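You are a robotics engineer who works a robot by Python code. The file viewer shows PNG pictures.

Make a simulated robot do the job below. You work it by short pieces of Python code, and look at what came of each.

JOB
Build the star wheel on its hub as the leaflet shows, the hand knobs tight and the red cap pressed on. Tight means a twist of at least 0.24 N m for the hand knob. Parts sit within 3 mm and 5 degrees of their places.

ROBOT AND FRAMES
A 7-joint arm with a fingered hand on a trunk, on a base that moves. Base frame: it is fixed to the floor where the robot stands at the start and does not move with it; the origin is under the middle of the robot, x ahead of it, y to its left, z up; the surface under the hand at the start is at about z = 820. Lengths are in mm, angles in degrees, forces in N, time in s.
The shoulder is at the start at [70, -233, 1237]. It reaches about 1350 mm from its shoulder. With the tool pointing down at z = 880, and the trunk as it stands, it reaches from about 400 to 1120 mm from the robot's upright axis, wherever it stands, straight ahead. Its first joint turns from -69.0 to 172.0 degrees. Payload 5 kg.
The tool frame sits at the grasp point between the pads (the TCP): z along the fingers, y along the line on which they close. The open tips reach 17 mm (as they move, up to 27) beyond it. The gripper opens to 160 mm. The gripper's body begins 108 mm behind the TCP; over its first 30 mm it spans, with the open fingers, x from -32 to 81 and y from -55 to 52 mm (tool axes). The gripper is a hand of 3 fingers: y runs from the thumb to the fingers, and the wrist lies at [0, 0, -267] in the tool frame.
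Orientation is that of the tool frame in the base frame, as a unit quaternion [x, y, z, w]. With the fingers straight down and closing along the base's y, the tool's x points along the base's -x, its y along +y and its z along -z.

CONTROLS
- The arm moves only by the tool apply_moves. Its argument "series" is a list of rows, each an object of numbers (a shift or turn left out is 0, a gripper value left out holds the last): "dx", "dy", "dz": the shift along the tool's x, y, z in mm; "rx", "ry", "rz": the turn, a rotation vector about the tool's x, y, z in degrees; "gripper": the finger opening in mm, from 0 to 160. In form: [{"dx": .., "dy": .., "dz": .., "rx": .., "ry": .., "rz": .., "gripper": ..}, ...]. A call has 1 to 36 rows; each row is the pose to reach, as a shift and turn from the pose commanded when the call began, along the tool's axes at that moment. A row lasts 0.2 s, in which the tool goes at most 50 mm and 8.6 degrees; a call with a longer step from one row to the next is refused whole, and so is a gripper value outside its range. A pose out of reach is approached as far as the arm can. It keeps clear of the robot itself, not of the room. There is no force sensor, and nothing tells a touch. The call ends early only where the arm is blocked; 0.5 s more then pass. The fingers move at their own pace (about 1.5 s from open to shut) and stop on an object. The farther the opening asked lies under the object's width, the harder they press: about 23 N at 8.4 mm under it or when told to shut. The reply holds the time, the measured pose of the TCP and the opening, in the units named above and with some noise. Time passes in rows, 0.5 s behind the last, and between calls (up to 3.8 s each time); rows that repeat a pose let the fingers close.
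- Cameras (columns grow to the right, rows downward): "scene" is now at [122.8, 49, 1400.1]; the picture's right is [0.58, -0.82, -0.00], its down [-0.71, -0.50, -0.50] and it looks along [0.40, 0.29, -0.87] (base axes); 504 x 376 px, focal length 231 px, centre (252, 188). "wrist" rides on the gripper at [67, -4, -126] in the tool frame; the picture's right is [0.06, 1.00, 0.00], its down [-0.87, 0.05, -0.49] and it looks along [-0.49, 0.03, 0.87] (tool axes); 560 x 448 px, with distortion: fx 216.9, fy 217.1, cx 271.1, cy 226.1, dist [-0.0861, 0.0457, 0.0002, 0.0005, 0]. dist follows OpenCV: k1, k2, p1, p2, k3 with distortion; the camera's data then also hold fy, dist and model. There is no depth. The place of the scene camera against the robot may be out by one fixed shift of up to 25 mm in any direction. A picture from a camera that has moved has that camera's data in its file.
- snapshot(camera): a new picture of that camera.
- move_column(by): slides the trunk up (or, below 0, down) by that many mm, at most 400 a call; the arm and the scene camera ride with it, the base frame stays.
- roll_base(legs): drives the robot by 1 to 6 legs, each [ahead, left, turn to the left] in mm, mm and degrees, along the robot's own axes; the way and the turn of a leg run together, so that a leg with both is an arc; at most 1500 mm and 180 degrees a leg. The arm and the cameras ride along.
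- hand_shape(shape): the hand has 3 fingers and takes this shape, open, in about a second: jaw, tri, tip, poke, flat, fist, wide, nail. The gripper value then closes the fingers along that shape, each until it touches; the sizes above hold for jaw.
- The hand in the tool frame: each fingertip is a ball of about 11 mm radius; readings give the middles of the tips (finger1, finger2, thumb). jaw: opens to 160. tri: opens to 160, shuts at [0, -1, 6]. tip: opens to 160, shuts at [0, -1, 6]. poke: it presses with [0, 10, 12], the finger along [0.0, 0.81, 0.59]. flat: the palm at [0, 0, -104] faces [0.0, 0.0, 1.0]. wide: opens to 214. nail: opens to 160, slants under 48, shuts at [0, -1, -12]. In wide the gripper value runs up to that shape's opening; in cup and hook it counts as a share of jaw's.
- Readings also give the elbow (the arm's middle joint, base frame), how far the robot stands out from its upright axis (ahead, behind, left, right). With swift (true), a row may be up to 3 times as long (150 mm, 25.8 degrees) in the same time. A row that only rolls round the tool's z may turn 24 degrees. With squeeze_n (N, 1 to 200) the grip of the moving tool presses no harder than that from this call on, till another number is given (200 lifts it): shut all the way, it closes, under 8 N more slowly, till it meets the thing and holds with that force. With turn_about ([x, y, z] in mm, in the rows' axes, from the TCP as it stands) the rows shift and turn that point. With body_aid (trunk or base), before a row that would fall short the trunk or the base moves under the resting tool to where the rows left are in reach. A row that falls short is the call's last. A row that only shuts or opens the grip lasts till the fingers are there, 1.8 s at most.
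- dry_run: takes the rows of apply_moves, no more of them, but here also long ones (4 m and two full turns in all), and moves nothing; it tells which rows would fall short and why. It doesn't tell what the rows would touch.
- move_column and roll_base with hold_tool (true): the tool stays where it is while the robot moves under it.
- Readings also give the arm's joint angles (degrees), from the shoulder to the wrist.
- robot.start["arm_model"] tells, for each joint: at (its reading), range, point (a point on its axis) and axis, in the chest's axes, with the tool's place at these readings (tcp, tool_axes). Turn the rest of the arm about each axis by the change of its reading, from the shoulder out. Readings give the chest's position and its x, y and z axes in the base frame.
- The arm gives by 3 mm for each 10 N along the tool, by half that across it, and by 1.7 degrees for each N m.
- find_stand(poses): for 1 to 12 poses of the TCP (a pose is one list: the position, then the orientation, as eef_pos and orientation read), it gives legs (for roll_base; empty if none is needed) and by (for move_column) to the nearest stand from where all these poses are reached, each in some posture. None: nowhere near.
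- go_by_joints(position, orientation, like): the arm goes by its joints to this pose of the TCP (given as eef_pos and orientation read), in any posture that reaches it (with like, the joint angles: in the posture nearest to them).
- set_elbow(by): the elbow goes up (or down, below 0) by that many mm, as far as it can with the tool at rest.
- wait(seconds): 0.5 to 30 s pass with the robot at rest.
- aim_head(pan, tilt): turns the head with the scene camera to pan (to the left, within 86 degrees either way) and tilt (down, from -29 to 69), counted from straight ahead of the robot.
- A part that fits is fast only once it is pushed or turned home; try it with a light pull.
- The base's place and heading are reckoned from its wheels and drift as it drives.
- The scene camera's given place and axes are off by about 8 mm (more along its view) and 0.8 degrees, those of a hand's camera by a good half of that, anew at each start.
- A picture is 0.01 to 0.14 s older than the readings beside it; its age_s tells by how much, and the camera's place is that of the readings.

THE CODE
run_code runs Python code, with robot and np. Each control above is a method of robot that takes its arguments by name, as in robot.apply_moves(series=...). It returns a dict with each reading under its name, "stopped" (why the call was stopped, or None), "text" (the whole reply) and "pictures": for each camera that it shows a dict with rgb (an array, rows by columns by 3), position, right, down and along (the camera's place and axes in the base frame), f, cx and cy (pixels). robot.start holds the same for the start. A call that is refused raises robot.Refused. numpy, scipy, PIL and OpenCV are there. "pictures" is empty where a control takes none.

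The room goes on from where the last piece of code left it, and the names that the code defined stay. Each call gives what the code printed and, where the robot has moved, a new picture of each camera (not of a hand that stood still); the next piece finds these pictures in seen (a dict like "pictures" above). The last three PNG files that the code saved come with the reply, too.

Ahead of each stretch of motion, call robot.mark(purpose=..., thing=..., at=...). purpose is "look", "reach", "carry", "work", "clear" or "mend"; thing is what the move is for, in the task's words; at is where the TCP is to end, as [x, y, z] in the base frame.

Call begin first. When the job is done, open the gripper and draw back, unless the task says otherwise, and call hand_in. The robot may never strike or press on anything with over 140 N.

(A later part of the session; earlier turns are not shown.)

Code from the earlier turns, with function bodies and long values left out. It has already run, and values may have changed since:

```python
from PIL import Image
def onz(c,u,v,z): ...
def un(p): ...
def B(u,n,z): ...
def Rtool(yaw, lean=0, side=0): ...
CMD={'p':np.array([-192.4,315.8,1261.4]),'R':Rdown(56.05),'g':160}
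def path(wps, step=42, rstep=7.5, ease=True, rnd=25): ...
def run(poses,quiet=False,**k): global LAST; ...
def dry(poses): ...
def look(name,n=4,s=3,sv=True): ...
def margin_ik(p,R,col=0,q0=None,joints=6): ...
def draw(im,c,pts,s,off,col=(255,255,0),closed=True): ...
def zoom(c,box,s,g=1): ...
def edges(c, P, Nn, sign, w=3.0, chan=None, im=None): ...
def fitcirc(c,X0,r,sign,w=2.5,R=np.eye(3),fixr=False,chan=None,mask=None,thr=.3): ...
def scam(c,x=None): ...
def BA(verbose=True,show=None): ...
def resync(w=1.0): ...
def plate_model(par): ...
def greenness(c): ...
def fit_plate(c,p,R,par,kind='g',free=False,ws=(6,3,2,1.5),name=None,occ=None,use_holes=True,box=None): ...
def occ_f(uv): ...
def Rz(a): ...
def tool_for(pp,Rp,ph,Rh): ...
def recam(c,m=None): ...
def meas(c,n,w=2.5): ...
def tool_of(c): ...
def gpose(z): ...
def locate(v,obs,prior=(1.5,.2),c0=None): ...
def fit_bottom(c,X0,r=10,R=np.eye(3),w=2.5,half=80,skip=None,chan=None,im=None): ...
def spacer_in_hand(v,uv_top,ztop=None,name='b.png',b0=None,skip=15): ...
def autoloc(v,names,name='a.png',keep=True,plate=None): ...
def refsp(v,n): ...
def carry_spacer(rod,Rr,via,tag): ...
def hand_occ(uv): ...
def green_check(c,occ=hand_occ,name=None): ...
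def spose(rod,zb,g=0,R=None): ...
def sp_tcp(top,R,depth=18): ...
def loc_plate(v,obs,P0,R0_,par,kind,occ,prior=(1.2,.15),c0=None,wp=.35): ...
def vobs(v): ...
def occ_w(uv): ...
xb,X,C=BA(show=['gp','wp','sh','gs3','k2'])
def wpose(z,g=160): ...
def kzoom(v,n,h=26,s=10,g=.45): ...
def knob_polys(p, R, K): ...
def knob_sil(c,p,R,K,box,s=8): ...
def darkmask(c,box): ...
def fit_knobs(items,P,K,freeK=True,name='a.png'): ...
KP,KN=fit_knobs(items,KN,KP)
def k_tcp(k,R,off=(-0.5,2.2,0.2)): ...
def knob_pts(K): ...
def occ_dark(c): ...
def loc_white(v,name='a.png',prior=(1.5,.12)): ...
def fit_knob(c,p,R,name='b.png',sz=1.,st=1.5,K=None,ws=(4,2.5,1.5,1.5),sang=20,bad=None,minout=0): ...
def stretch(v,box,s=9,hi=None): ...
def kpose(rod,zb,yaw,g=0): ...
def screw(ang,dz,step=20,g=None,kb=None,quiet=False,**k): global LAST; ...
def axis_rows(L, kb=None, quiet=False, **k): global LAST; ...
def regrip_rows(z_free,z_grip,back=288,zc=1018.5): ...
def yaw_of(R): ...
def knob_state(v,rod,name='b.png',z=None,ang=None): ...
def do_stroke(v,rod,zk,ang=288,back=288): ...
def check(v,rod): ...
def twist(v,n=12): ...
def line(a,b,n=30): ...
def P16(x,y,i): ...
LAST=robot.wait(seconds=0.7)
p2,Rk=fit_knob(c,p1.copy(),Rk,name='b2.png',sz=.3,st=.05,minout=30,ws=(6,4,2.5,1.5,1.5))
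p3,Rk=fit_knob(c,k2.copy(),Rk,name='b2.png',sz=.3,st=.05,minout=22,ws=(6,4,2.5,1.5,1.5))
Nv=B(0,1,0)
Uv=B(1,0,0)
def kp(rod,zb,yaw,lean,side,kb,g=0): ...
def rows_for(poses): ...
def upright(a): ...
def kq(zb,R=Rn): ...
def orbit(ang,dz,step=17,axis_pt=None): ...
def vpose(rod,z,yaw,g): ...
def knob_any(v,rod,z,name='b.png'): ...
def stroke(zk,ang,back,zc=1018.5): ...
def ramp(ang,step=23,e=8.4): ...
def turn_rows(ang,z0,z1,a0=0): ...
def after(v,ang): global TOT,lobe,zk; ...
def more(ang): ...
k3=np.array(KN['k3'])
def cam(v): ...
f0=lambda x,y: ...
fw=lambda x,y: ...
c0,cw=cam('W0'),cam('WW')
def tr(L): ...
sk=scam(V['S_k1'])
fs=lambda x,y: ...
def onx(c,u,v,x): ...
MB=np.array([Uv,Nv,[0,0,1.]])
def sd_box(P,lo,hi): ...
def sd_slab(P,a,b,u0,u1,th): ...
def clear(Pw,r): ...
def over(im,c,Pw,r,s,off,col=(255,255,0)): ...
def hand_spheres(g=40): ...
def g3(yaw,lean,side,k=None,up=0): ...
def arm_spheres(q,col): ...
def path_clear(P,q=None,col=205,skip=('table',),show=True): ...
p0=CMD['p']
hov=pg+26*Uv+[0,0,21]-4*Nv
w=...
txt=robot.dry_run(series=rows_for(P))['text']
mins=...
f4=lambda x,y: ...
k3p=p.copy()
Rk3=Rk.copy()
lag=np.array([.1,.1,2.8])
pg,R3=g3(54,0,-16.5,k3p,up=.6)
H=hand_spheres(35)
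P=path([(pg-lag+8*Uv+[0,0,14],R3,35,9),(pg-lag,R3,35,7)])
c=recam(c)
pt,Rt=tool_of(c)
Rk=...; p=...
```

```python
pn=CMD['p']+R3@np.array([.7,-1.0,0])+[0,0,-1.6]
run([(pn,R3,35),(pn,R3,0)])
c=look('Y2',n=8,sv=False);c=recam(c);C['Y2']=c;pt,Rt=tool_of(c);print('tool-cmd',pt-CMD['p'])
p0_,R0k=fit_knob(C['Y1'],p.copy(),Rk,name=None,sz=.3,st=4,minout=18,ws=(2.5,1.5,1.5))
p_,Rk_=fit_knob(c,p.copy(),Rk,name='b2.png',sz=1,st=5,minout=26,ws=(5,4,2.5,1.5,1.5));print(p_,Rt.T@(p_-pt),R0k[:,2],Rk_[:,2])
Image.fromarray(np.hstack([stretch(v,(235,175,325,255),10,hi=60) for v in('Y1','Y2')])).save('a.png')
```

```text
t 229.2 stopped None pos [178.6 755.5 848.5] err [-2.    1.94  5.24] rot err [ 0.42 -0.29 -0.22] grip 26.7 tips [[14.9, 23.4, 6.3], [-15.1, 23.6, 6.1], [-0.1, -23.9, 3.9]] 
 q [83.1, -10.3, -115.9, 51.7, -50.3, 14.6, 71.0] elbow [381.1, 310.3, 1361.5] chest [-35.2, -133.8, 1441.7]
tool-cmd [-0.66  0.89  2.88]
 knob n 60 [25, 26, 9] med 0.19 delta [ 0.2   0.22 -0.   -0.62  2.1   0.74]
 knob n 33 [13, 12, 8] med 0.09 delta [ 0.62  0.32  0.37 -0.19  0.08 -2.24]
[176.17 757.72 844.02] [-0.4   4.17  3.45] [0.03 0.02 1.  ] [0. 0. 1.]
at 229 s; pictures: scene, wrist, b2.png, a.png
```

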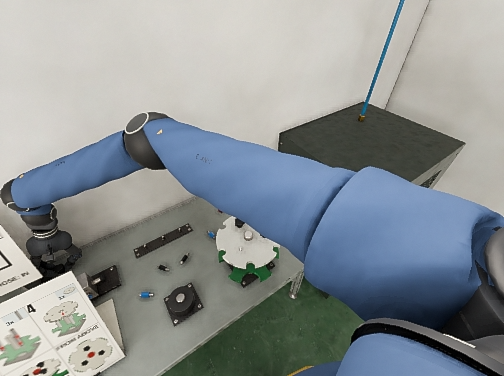

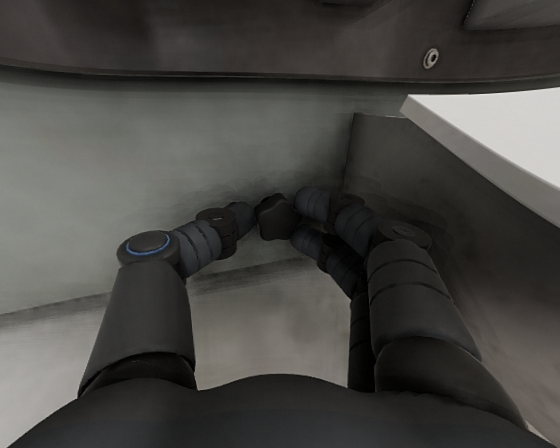

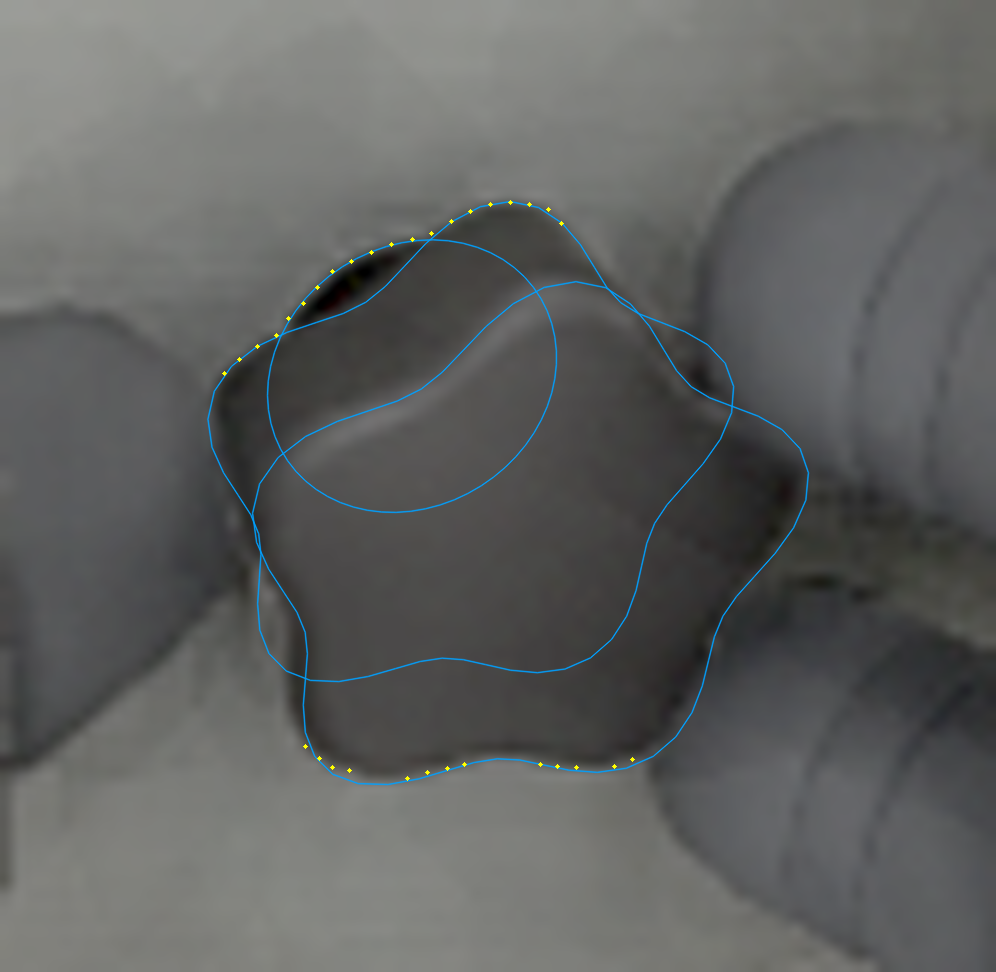

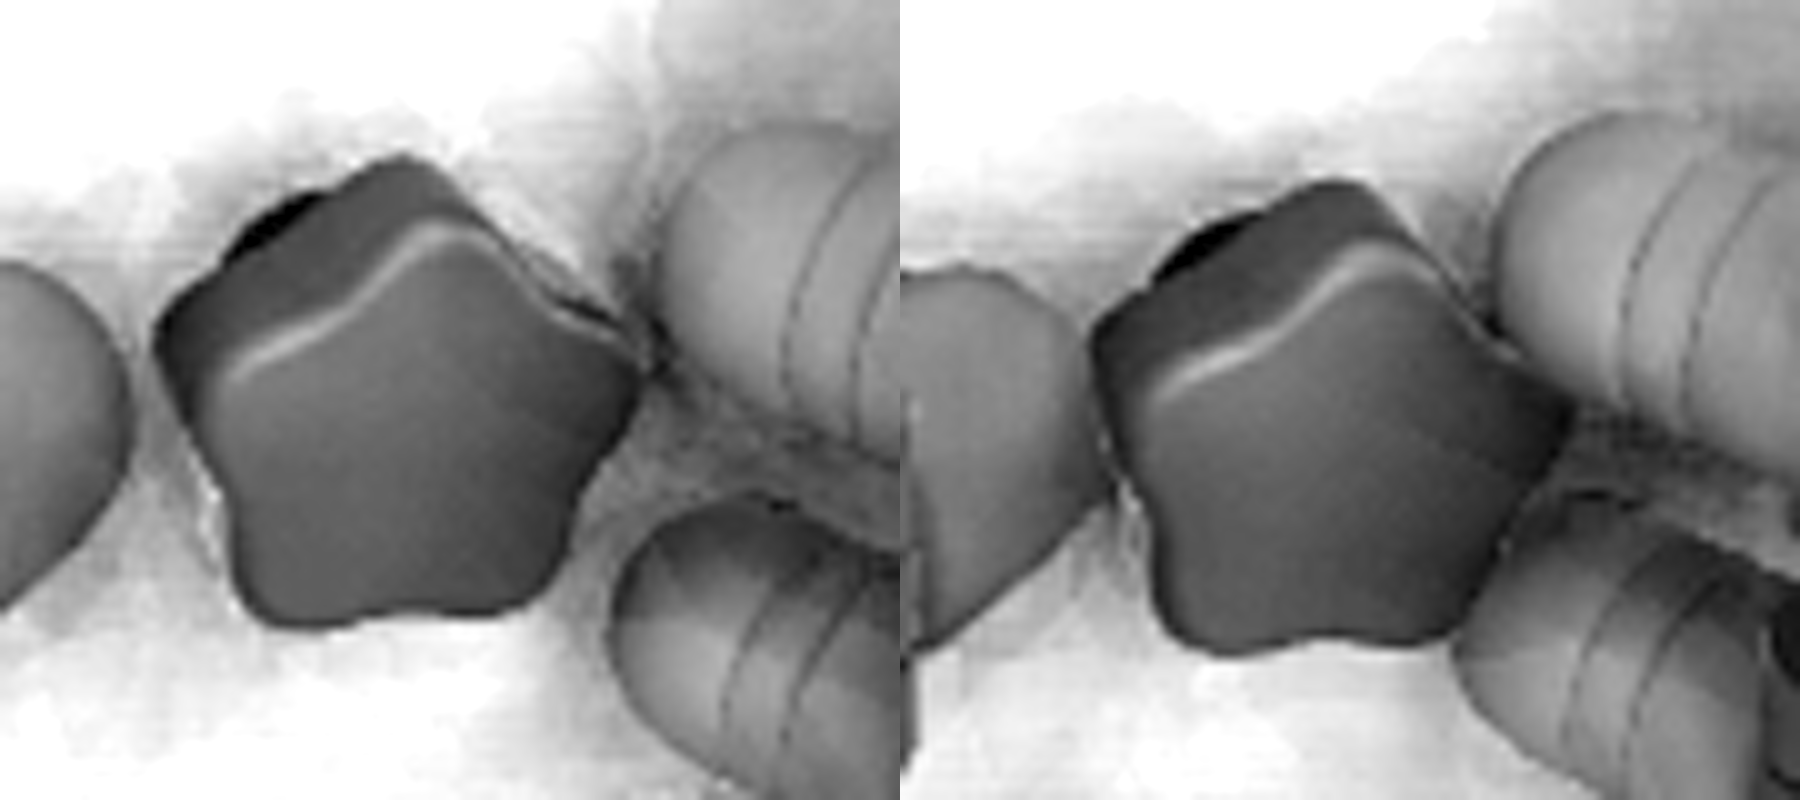

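```python
KT3=Rt.T@(p_-pt);KR3=Rt.T@Rz(np.degrees(np.arctan2(Rk_[1,0],Rk_[0,0])));KB3=KT3+KR3@[0,0,-24.7];print(KB3)
rod=X['rB']+[-.15,-.1,0];p0=CMD['p'].copy()
robot.mark(purpose='carry',thing='third hand knob',at=kp(rod,987,300,0,-16.5,KB3)[0].round(1).tolist())
P=path([(p0+[0,0,7]+2*Uv,None,0,6),(p0+[0,0,13]+30*Uv-5*Nv,None,0,16),(p0+[0,0,22]+95*Uv-20*Nv,None,0,30)]);print(len(P))
run(P)
c=look('Y3',n=8,sv=False);c=recam(c);C['Y3']=c;pt,Rt=tool_of(c)
p_,Rk_=fit_knob(c,pt+Rt@KT3,Rt@KR3,name='b2.png',sz=1,st=5,minout=30,ws=(5,4,2.5,1.5,1.5));print(Rt.T@(p_-pt),Rk_[:,2])
Image.fromarray(np.hstack([stretch(v,(235,175,325,255),10,hi=70) for v in('Y2','Y3')])).save('a.png')
```

```text
[-0.19 -2.8  27.14]
7
t 231.1 stopped None pos [253.2 687.5 869.5] err [1.46 0.03 4.24] rot err [ 0.42 -0.29 -0.22] grip 24.9 tips [[14.9, 21.8, 5.0], [-15.1, 23.6, 6.1], [-0.5, -21.9, 4.8]] 
 q [86.3, 1.5, -114.8, 68.0, -49.5, 9.9, 72.8] elbow [488.5, 259.5, 1392.0] chest [-34.4, -134.8, 1444.4]
 knob n 40 [16, 14, 10] med 0.11 delta [-0.65  0.69  0.23 -0.76  2.2  -1.09]
[-0.57  5.13  3.5 ] [0.04 0.02 1.  ]
at 231 s; pictures: scene, wrist, b2.png, a.png
```

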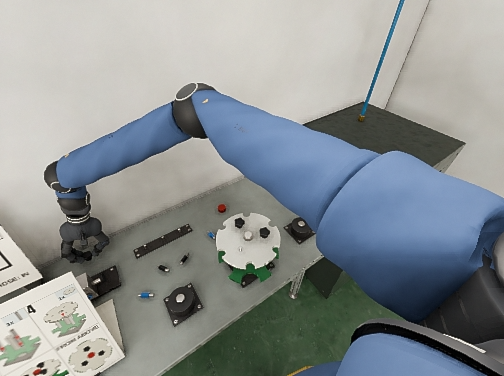

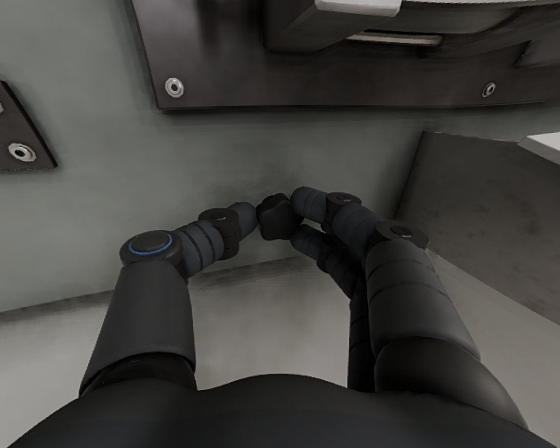

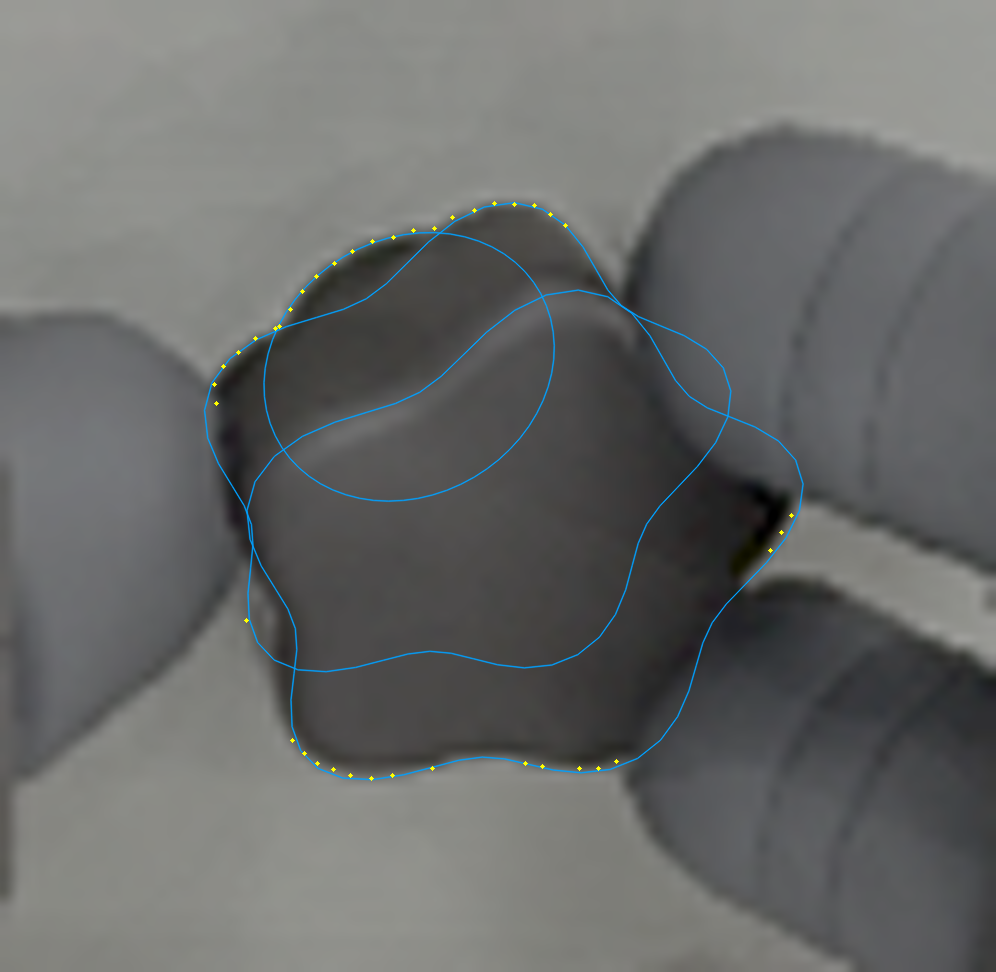

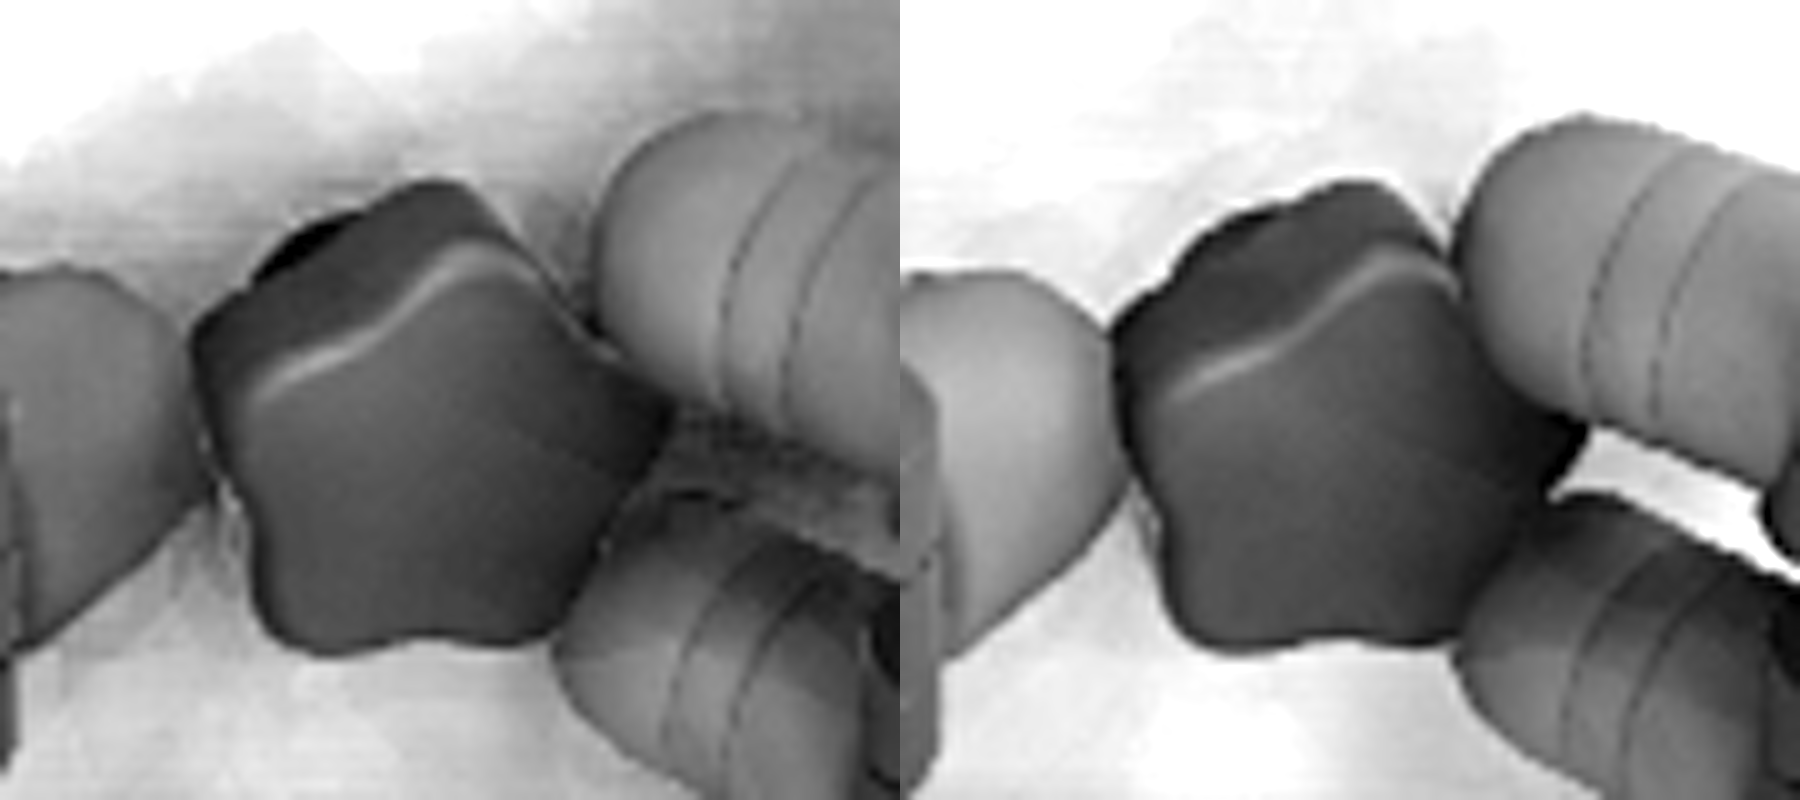

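```python
p_,Rk_=fit_knob(c,pt+Rt@KT3,Rt@KR3,name=None,sz=1,st=.05,minout=30,ws=(4,2.5,1.5,1.5))
KT3=Rt.T@(p_-pt);KR3=Rt.T@Rk_;KB3=KT3+KR3@[0,0,-24.7];print(KT3,KB3)
p0=CMD['p'].copy();Y1=305
w=[(p0+[0,0,45]+60*Uv-35*Nv,None,0,36),(B(40,590,1000),Rtool(95,0,-16.5),0),(B(190,430,1062),Rtool(200,0,-16.5),0),(B(265,365,1060),Rtool(270,0,-16.5),0),kp(rod,1016,Y1-6,0,-16.5,KB3),kp(rod,999,Y1,0,-16.5,KB3)+(12,)]
P=path(w,step=44,rstep=16);print(len(P));dry(P)
path_clear(P,q=np.array(LAST['joint angles']))
q=np.array([115,45,-125,135,-70,0,-160.])
for yy in range(Y1,-30,-30):
    p,R,_=kp(rod,987,yy,0,-16.5,KB3);q,m,e,el=margin_ik(p,R,205,q);print(yy,q.round(0),round(m,1),round(e,1))
dry(P[1::2]+[kp(rod,987,yy,0,-16.5,KB3) for yy in range(Y1,-16,-16)])
```

```text
knob n 38 [14, 16, 8] med 0.12 delta [-0.94  0.48  0.23 -0.01  0.   -1.51]
[-0.24  5.23  3.52] [-0.03 -1.74 27.22]
22
would fall short: row 20, 21, 22 (row 20: joint 3, 4 at its end (1 is at the shoulder); short by 17.0 mm and 14.0 degrees; the last pose is in reach with the trunk moved by 50.0 mm; with body_aid the robot looks for a place from which the rows are in reach)
fingertips at the last pose, as now bent (base frame): [[429.0, 171.0, 1028.0], [449.0, 148.0, 1028.0], [404.0, 135.0, 1017.0]]
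0 [-126.  711.  875.] 54 {'wall': 34.6, 'table': 30.9} arm {'wall': 53} 27
1 [-100.  697.  894.] 54 {} arm {'wall': 67} 30
2 [-74. 681. 913.] 55 {} arm {} 32
3 [-45. 658. 935.] 65 {} arm {} 32
4 [-17. 635. 957.] 75 {} arm {} 31
5 [ 12. 612. 979.] 85 {} arm {} 30
6 [  41.  589. 1000.] 96 {} arm {} 29
7 [  63.  565. 1010.] 111 {} arm {} 27
8 [  85.  541. 1019.] 127 {} arm {} 25
9 [ 108.  518. 1028.] 142 {} arm {} 23
10 [ 130.  494. 1037.] 158 {} arm {} 21
11 [ 152.  470. 1046.] 174 {'wheel': 34.3} arm {} 20
12 [ 175.  446. 1056.] -171 {'wheel': 34.5} arm {} 19
13 [ 195.  426. 1062.] -155 {'wheel': 27.4} arm {} 18
14 [ 212.  411. 1061.] -140 {'wheel': 27.0} arm {} 17
15 [ 229.  397. 1061.] -124 {'wheel': 26.5} arm {} 14
16 [ 245.  382. 1061.] -108 {'wheel': 26.1} arm {} 9
17 [ 262.  368. 1060.] -93 {'wheel': 25.7} arm {} 4
18 [ 274.  355. 1052.] -77 {'wheel': 17.9} arm {} 1
19 [ 284.  343. 1043.] -62 {'wheel': 8.6} arm {} -2
20 [ 285.  342. 1031.] -57 {'wheel': -3.0} arm {} -2
21 [ 285.  342. 1026.] -55 {'wheel': -8.8} arm {} -2
305 [ 110.   34. -132.  146.  -68.  -27. -144.] -1.6 0.0
275 [ 112.   27. -133.  142.  -70.  -18. -111.] 1.9 0.0
245 [ 113.   25. -133.  137.  -69.   -7.  -85.] 6.9 0.0
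215 [ 112.   27. -132.  132.  -69.    3.  -63.] 11.8 0.0
185 [ 111.   32. -130.  128.  -68.   10.  -41.] 15.6 0.0
155 [ 109.   39. -128.  127.  -66.   13.  -18.] 17.3 0.0
125 [ 107.   47. -125.  127.  -64.   13.    7.] 16.6 0.0
95 [ 104.   55. -121.  130.  -61.    8.   33.] 13.7 0.0
65 [ 101.   61. -117.  135.  -59.   -0.   61.] 9.3 0.0
35 [  99.   64. -115.  140.  -59.  -12.   92.] 4.3 0.0
5 [ 102.   59. -120.  144.  -60.  -23.  128.] -0.0 0.0
-25 [ 107.   47. -128.  146.  -64.  -30.  172.] -2.3 0.0
would fall short: row 10, 11, 12, 13, 31, 32 (row 10: joint 3, 4 at its end (1 is at the shoulder); short by 17.0 mm and 14.0 degrees; the last pose is in reach with the trunk moved by 50.0 mm; with body_aid the robot looks for a place from which the rows are in reach)
fingertips at the last pose, as now bent (base frame): [[415.0, 168.0, 1016.0], [444.0, 164.0, 1016.0], [418.0, 125.0, 1005.0]]
at 231 s; pictures: scene, wrist
```

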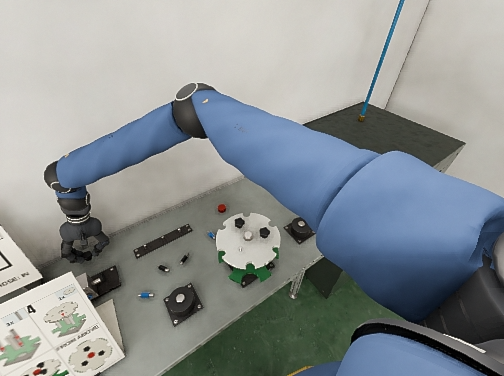

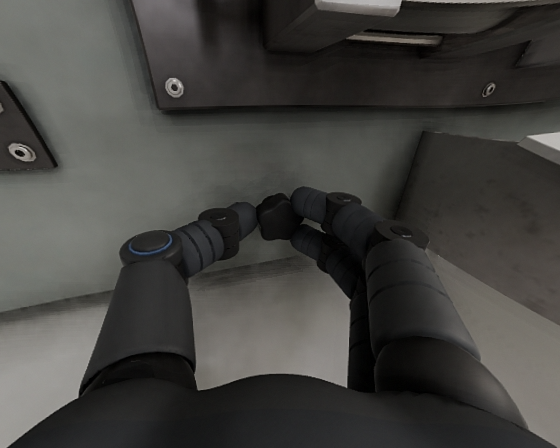

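```python
Y1=228
w=[(p0+[0,0,45]+60*Uv-35*Nv,None,0,36),(B(40,590,1000),Rtool(90,0,-16.5),0),(B(190,430,1062),Rtool(165,0,-16.5),0),(B(265,365,1060),Rtool(208,0,-16.5),0),kp(rod,1016,Y1-3,0,-16.5,KB3),kp(rod,999,Y1,0,-16.5,KB3)+(12,)]
P=path(w,step=44,rstep=14);print(len(P))
txt=robot.dry_run(series=rows_for(P+[kp(rod,987,yy,0,-16.5,KB3) for yy in range(Y1,50,-17)]))['text'];print(txt)
if 'every row' in txt:
    robot.mark(purpose='carry',thing='third hand knob',at=kp(rod,987,Y1,0,-16.5,KB3)[0].round(1).tolist())
    run(P,swift=True)
    c=look('Y4',n=8);pt,Rt=loc_white('Y4',None)
    for st,nm in((4,'b2.png'),(.05,'b3.png')):
        p,Rk=fit_knob(C['Y4'],pt+Rt@KT3,Rt@KR3,name=nm,sz=.5,st=st,minout=40,ws=(4,2.5,1.5,1.5))
        print('axis',Rk[:,2].round(3).tolist(),'bottom-rod',p+Rk@[0,0,-24.7]-rod,'top in tool',Rt.T@(p-pt))
```

```text
19
every row is in reach
fingertips at the last pose, as now bent (base frame): [[404.0, 145.0, 1016.0], [417.0, 172.0, 1016.0], [447.0, 136.0, 1005.0]]
t 235.3 stopped None pos [ 421.1  154.9 1027.6] err [0.09 1.4  2.01] rot err [ 0.14 -0.02 -0.03] grip 24.7 tips [[14.7, 20.5, 4.8], [-15.1, 23.7, 5.8], [-0.5, -21.9, 4.8]] 
 q [113.9, 25.3, -131.8, 135.4, -69.0, 0.2, -71.0] elbow [641.0, 69.5, 1633.5] chest [-32.9, -137.9, 1445.4]
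 loc Y4 [-1.05  0.01 -0.13  0.1   0.09  0.03] n 91 med 0.07 {}
 tool-cmd [-0.86  0.54  1.64] [ 0.05 -0.18  0.34]
 knob n 40 [16, 15, 9] med 0.15 delta [-0.41 -0.    0.06 -0.13  2.43  0.08]
axis [-0.052, -0.014, 0.999] bottom-rod [-0.14  0.78  6.45] top in tool [-0.51  4.95  3.38]
 knob n 39 [15, 17, 7] med 0.14 delta [-0.    0.08  0.13 -0.    0.   -0.34]
axis [-0.01, -0.006, 1.0] bottom-rod [-0.75  0.67  6.49] top in tool [-0.18  5.22  3.38]
at 235 s; pictures: scene, wrist, Y4.png, b2.png, b3.png
```

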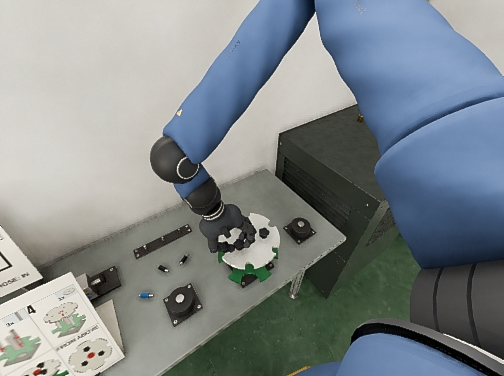

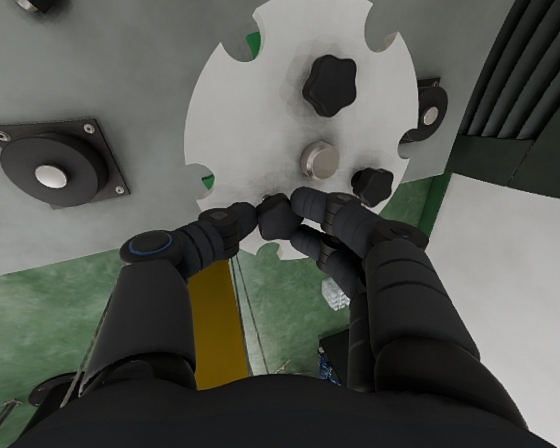

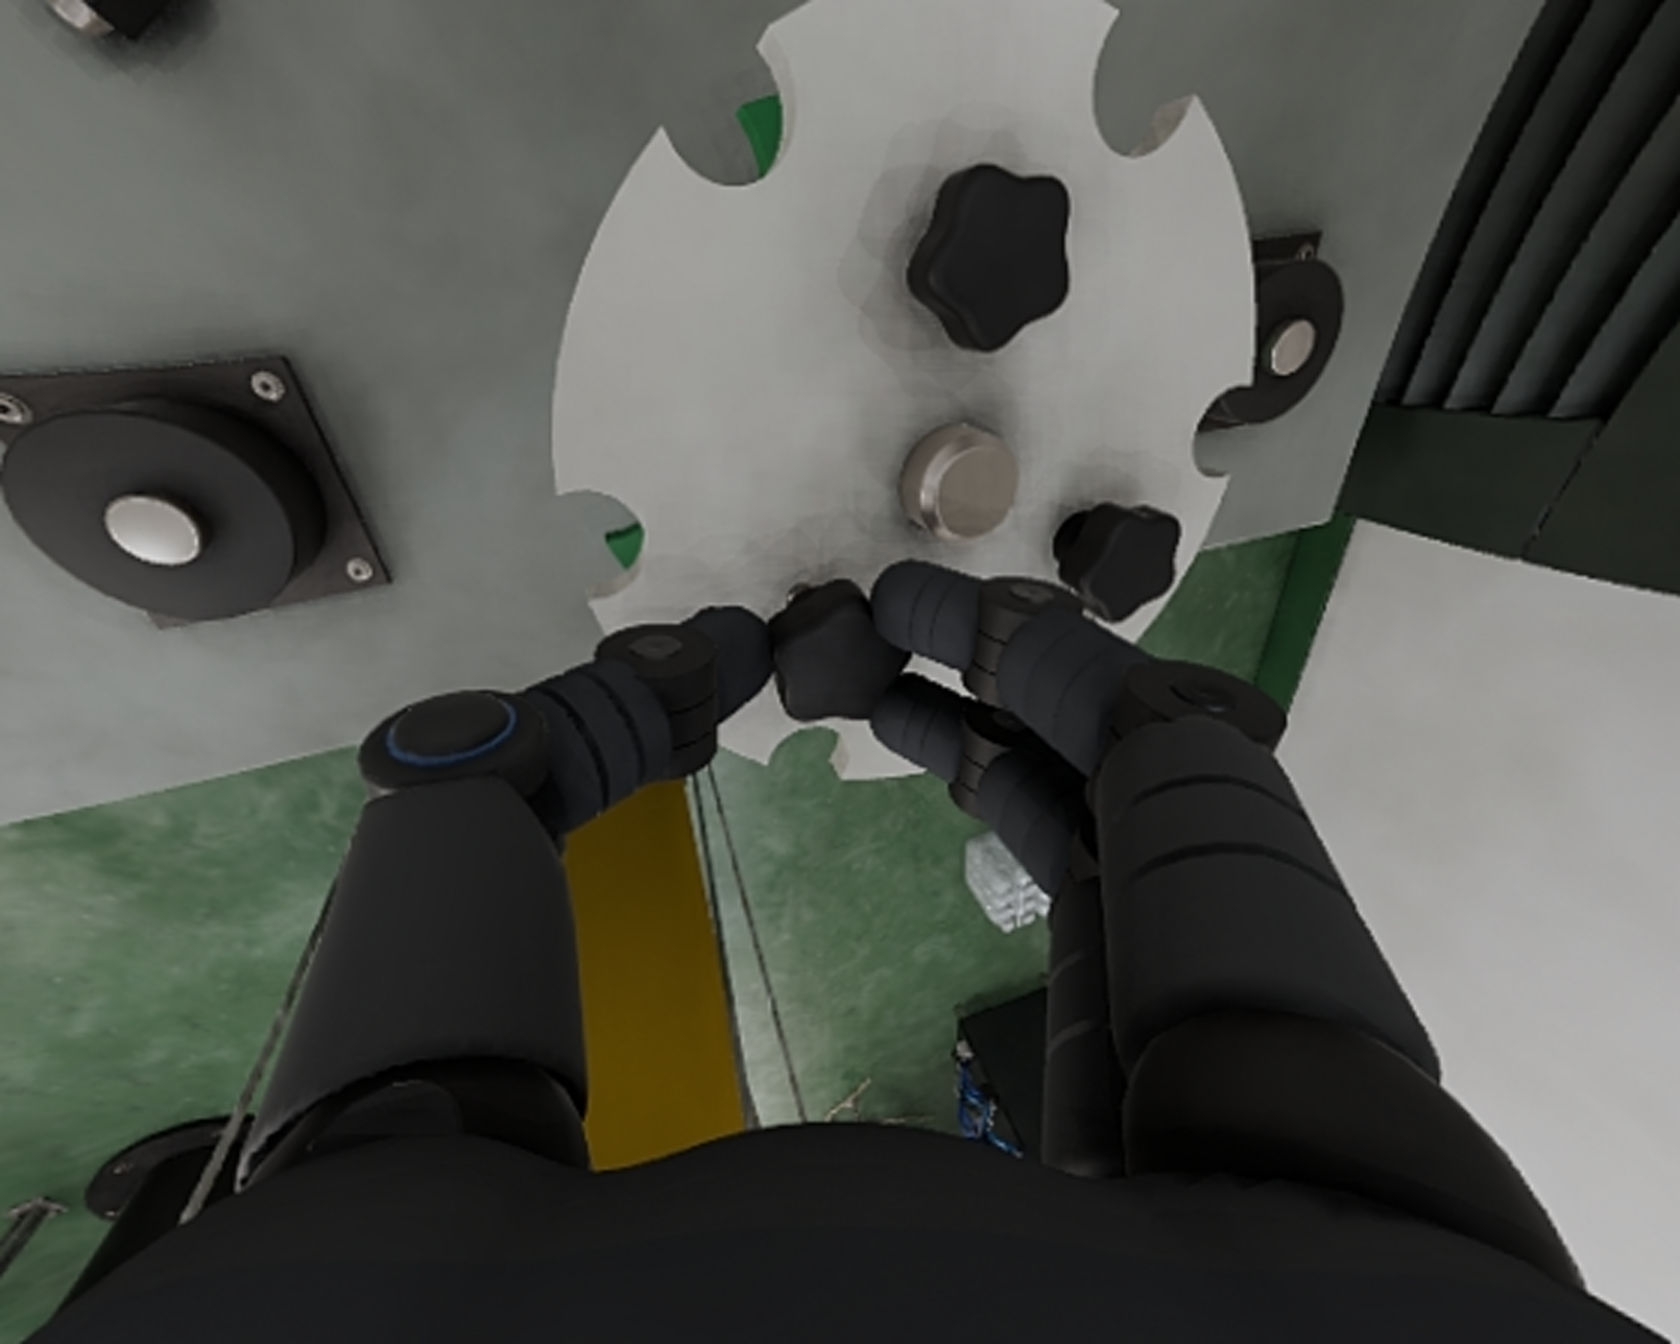

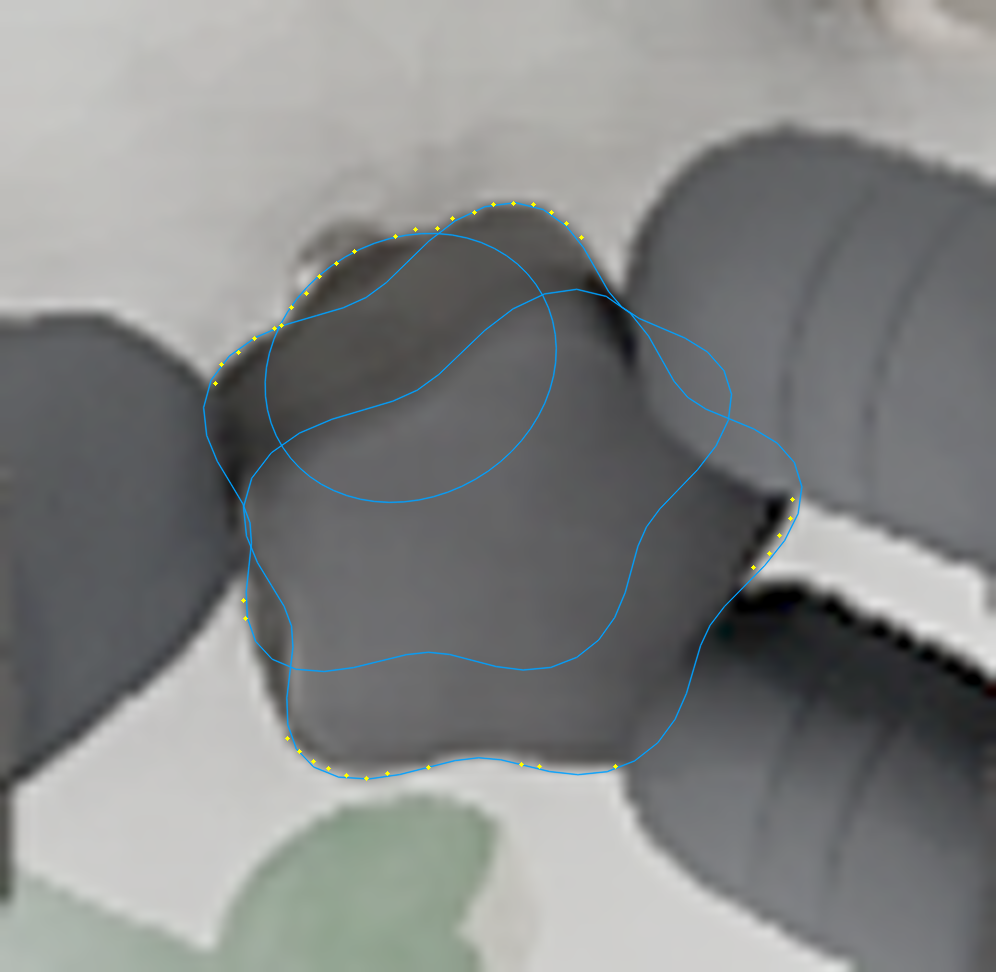

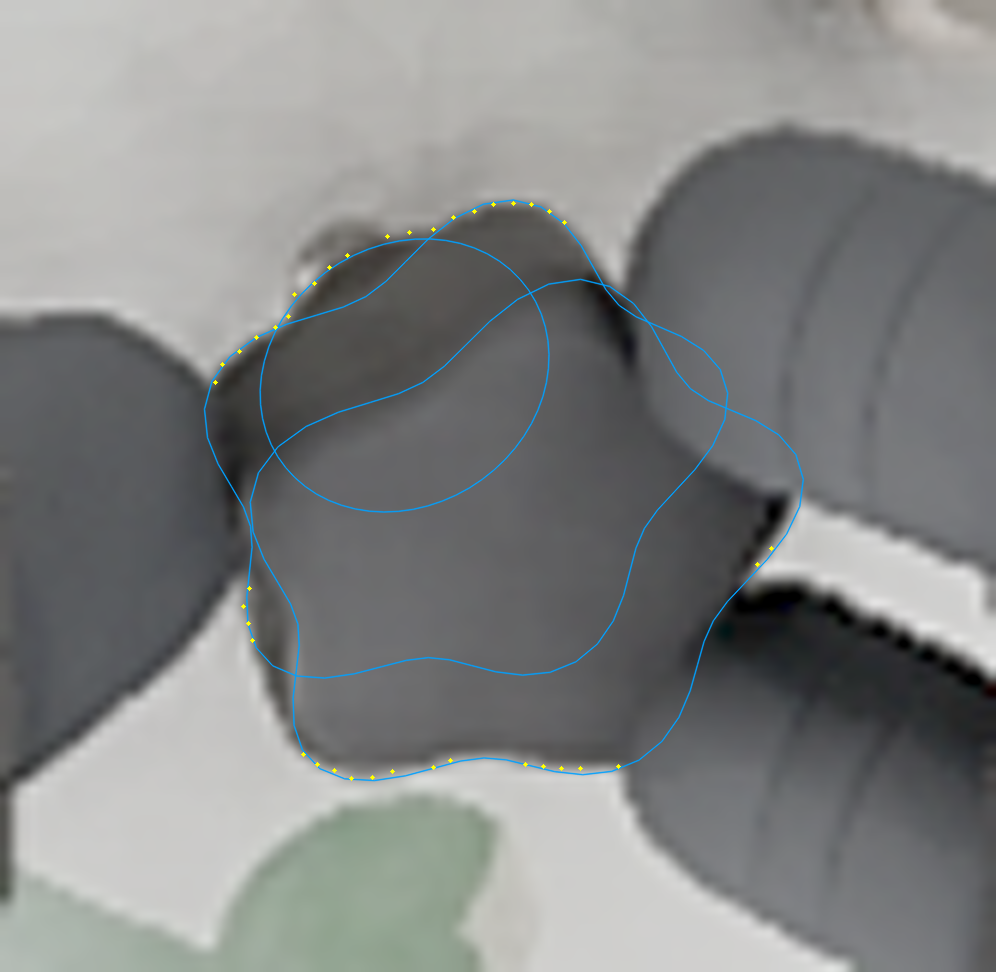

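```python
lag=np.array([-.7,.6,0]);Rn=upright(np.array([-.006,-.004,1.]))@CMD['R']
def kq(zb): return (np.r_[rod[:2],zb]-Rn@KB3-lag,Rn,0)
run([kq(997),kq(995),kq(992.8),kq(990.5),kq(988.5),kq(987.1)])
c=look('Y5',n=8,sv=False);pt,Rt=loc_white('Y5',None)
for st,nm in((4,None),(.05,'b3.png')):
    p,Rk=fit_knob(C['Y5'],pt+Rt@KT3,Rt@KR3,name=nm,sz=.5,st=st,minout=40,ws=(4,2.5,1.5,1.5))
    print('axis',Rk[:,2].round(3).tolist(),'top',p,'bottom-rod',p+Rk@[0,0,-24.7]-rod,'top in tool',Rt.T@(p-pt))
```

```text
t 236.6 stopped None pos [ 420.7  154.7 1016.8] err [-1.17  1.7   3.1 ] rot err [ 0.48 -0.05  0.05] grip 24.7 tips [[15.8, 21.0, 6.2], [-15.1, 23.6, 6.0], [-0.5, -21.9, 4.8]] 
 q [112.8, 25.6, -132.2, 135.0, -68.7, -1.0, -71.5] elbow [642.2, 74.2, 1626.3] chest [-33.2, -137.7, 1445.5]
 loc Y5 [ 1.85  1.88 -0.61  0.21  0.21  0.11] n 102 med 0.09 {}
 tool-cmd [-0.7   0.25  3.35] [ 0.55 -0.29  0.29]
 knob n 42 [18, 14, 10] med 0.1 delta [ 0.23 -0.15  0.22 -1.02 -0.54  0.52]
axis [0.006, -0.027, 1.0] top [ 425.73  148.93 1015.35] bottom-rod [ 0.1   0.19 -3.63] top in tool [-0.19  5.56  3.38]
 knob n 38 [14, 15, 9] med 0.1 delta [ 0.1  -0.    0.13 -0.01  0.    0.8 ]
axis [-0.006, -0.011, 1.0] top [ 425.6   149.08 1015.26] bottom-rod [ 0.25 -0.07 -3.73] top in tool [-0.17  5.34  3.42]
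at 237 s; pictures: scene, wrist, b3.png
```

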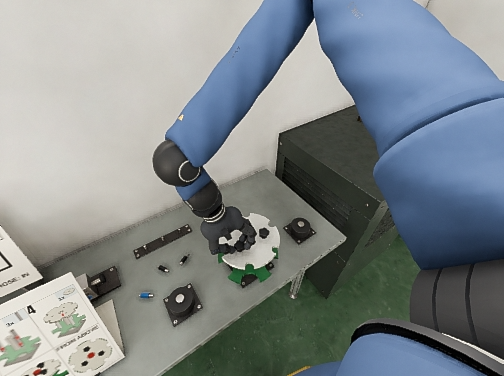

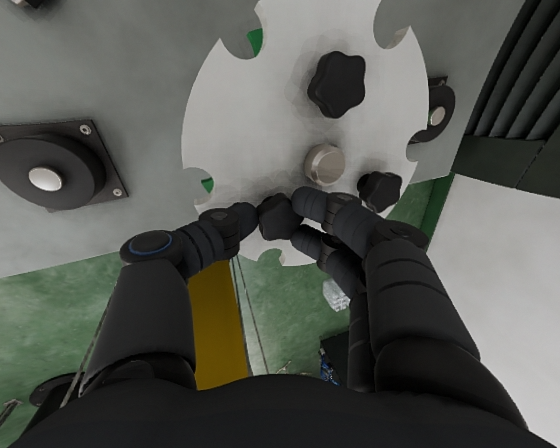

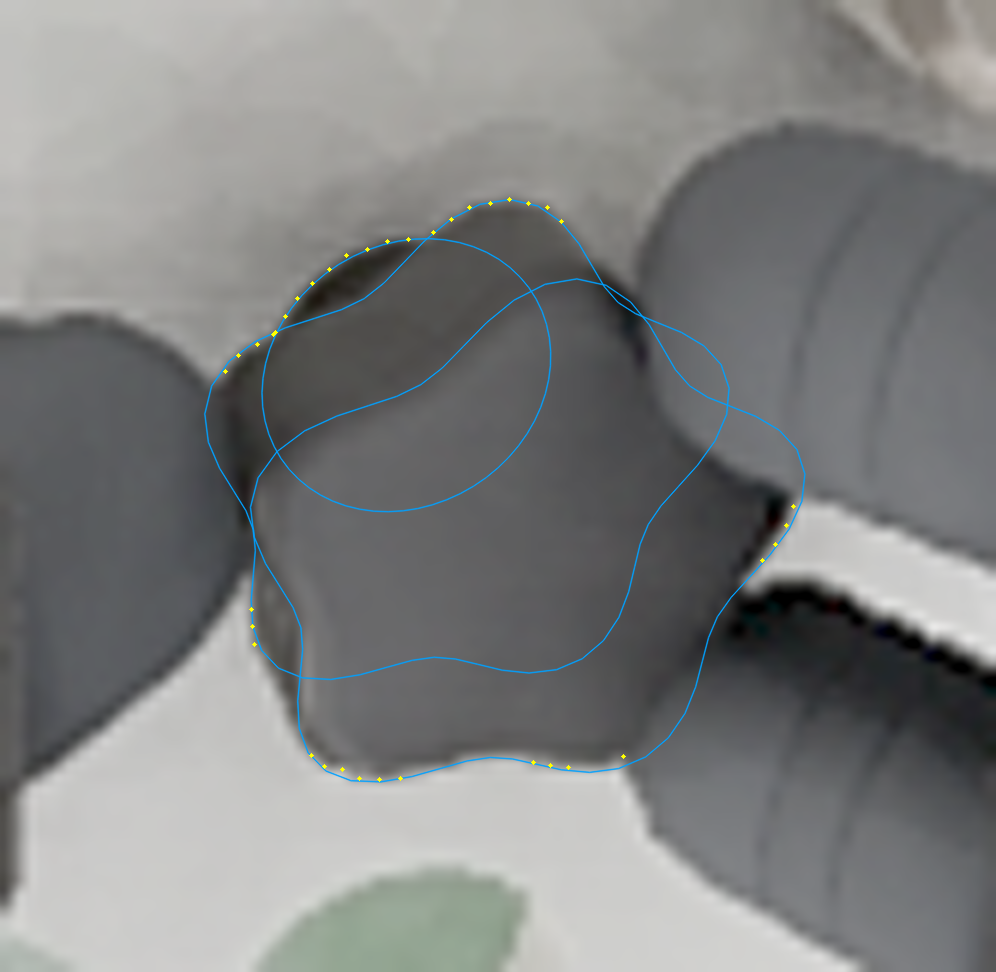

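```python
ax=np.r_[rod[:2]-lag[:2]*.5,1000]
P=orbit(170,0.6,13.5,ax);txt=robot.dry_run(series=rows_for(P))['text'];print(len(P),txt)
if 'every row' in txt:
    robot.mark(purpose='work',thing='third hand knob',at=P[-1][0].round(1).tolist())
    run(P,swift=True)
    c=look('Y6',n=8,sv=False);pt,Rt=loc_white('Y6',None)
    p,Rk=fit_knob(C['Y6'],pt+Rt@KT3,Rt@KR3,name='b3.png',sz=.5,st=.05,minout=40,ws=(4,2.5,1.5,1.5))
    print('axis',Rk[:,2],'top',p,'bottom-rod',p+Rk@[0,0,-24.7]-rod,'top in tool',Rt.T@(p-pt),'lobe',np.degrees(np.arctan2(Rk[1,0],Rk[0,0]))%72)
```

```text
14 every row is in reach
fingertips at the last pose, as now bent (base frame): [[404.0, 145.0, 1014.0], [417.0, 172.0, 1016.0], [447.0, 136.0, 1004.0]]
t 239.9 stopped None pos [ 430.4  146.  1017. ] err [-0.04  0.01  3.9 ] rot err [ 0.42 -0.41 -0.25] grip 25.3 tips [[15.8, 21.0, 6.2], [-15.1, 23.6, 6.0], [-0.5, -21.9, 4.8]] 
 q [102.1, 60.8, -120.2, 136.7, -56.7, -5.5, 68.8] elbow [755.1, -229.1, 1500.6] chest [-31.2, -140.6, 1455.1]
 loc Y6 [-2.09 -0.1   0.33  0.15  0.03  0.04] n 105 med 0.09 {}
 tool-cmd [ 0.62 -0.54  2.83] [ 0.2  -0.41 -0.02]
 knob n 42 [18, 15, 9] med 0.19 delta [-0.29  0.17  0.41 -0.01  0.    0.24]
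axis [-0.01 -0.    1.  ] top [ 425.81  149.03 1014.41] bottom-rod [ 0.47 -0.34 -4.58] top in tool [-0.24  5.67  3.22] lobe 17.120612792087524
at 240 s; pictures: scene, wrist, b3.png
```

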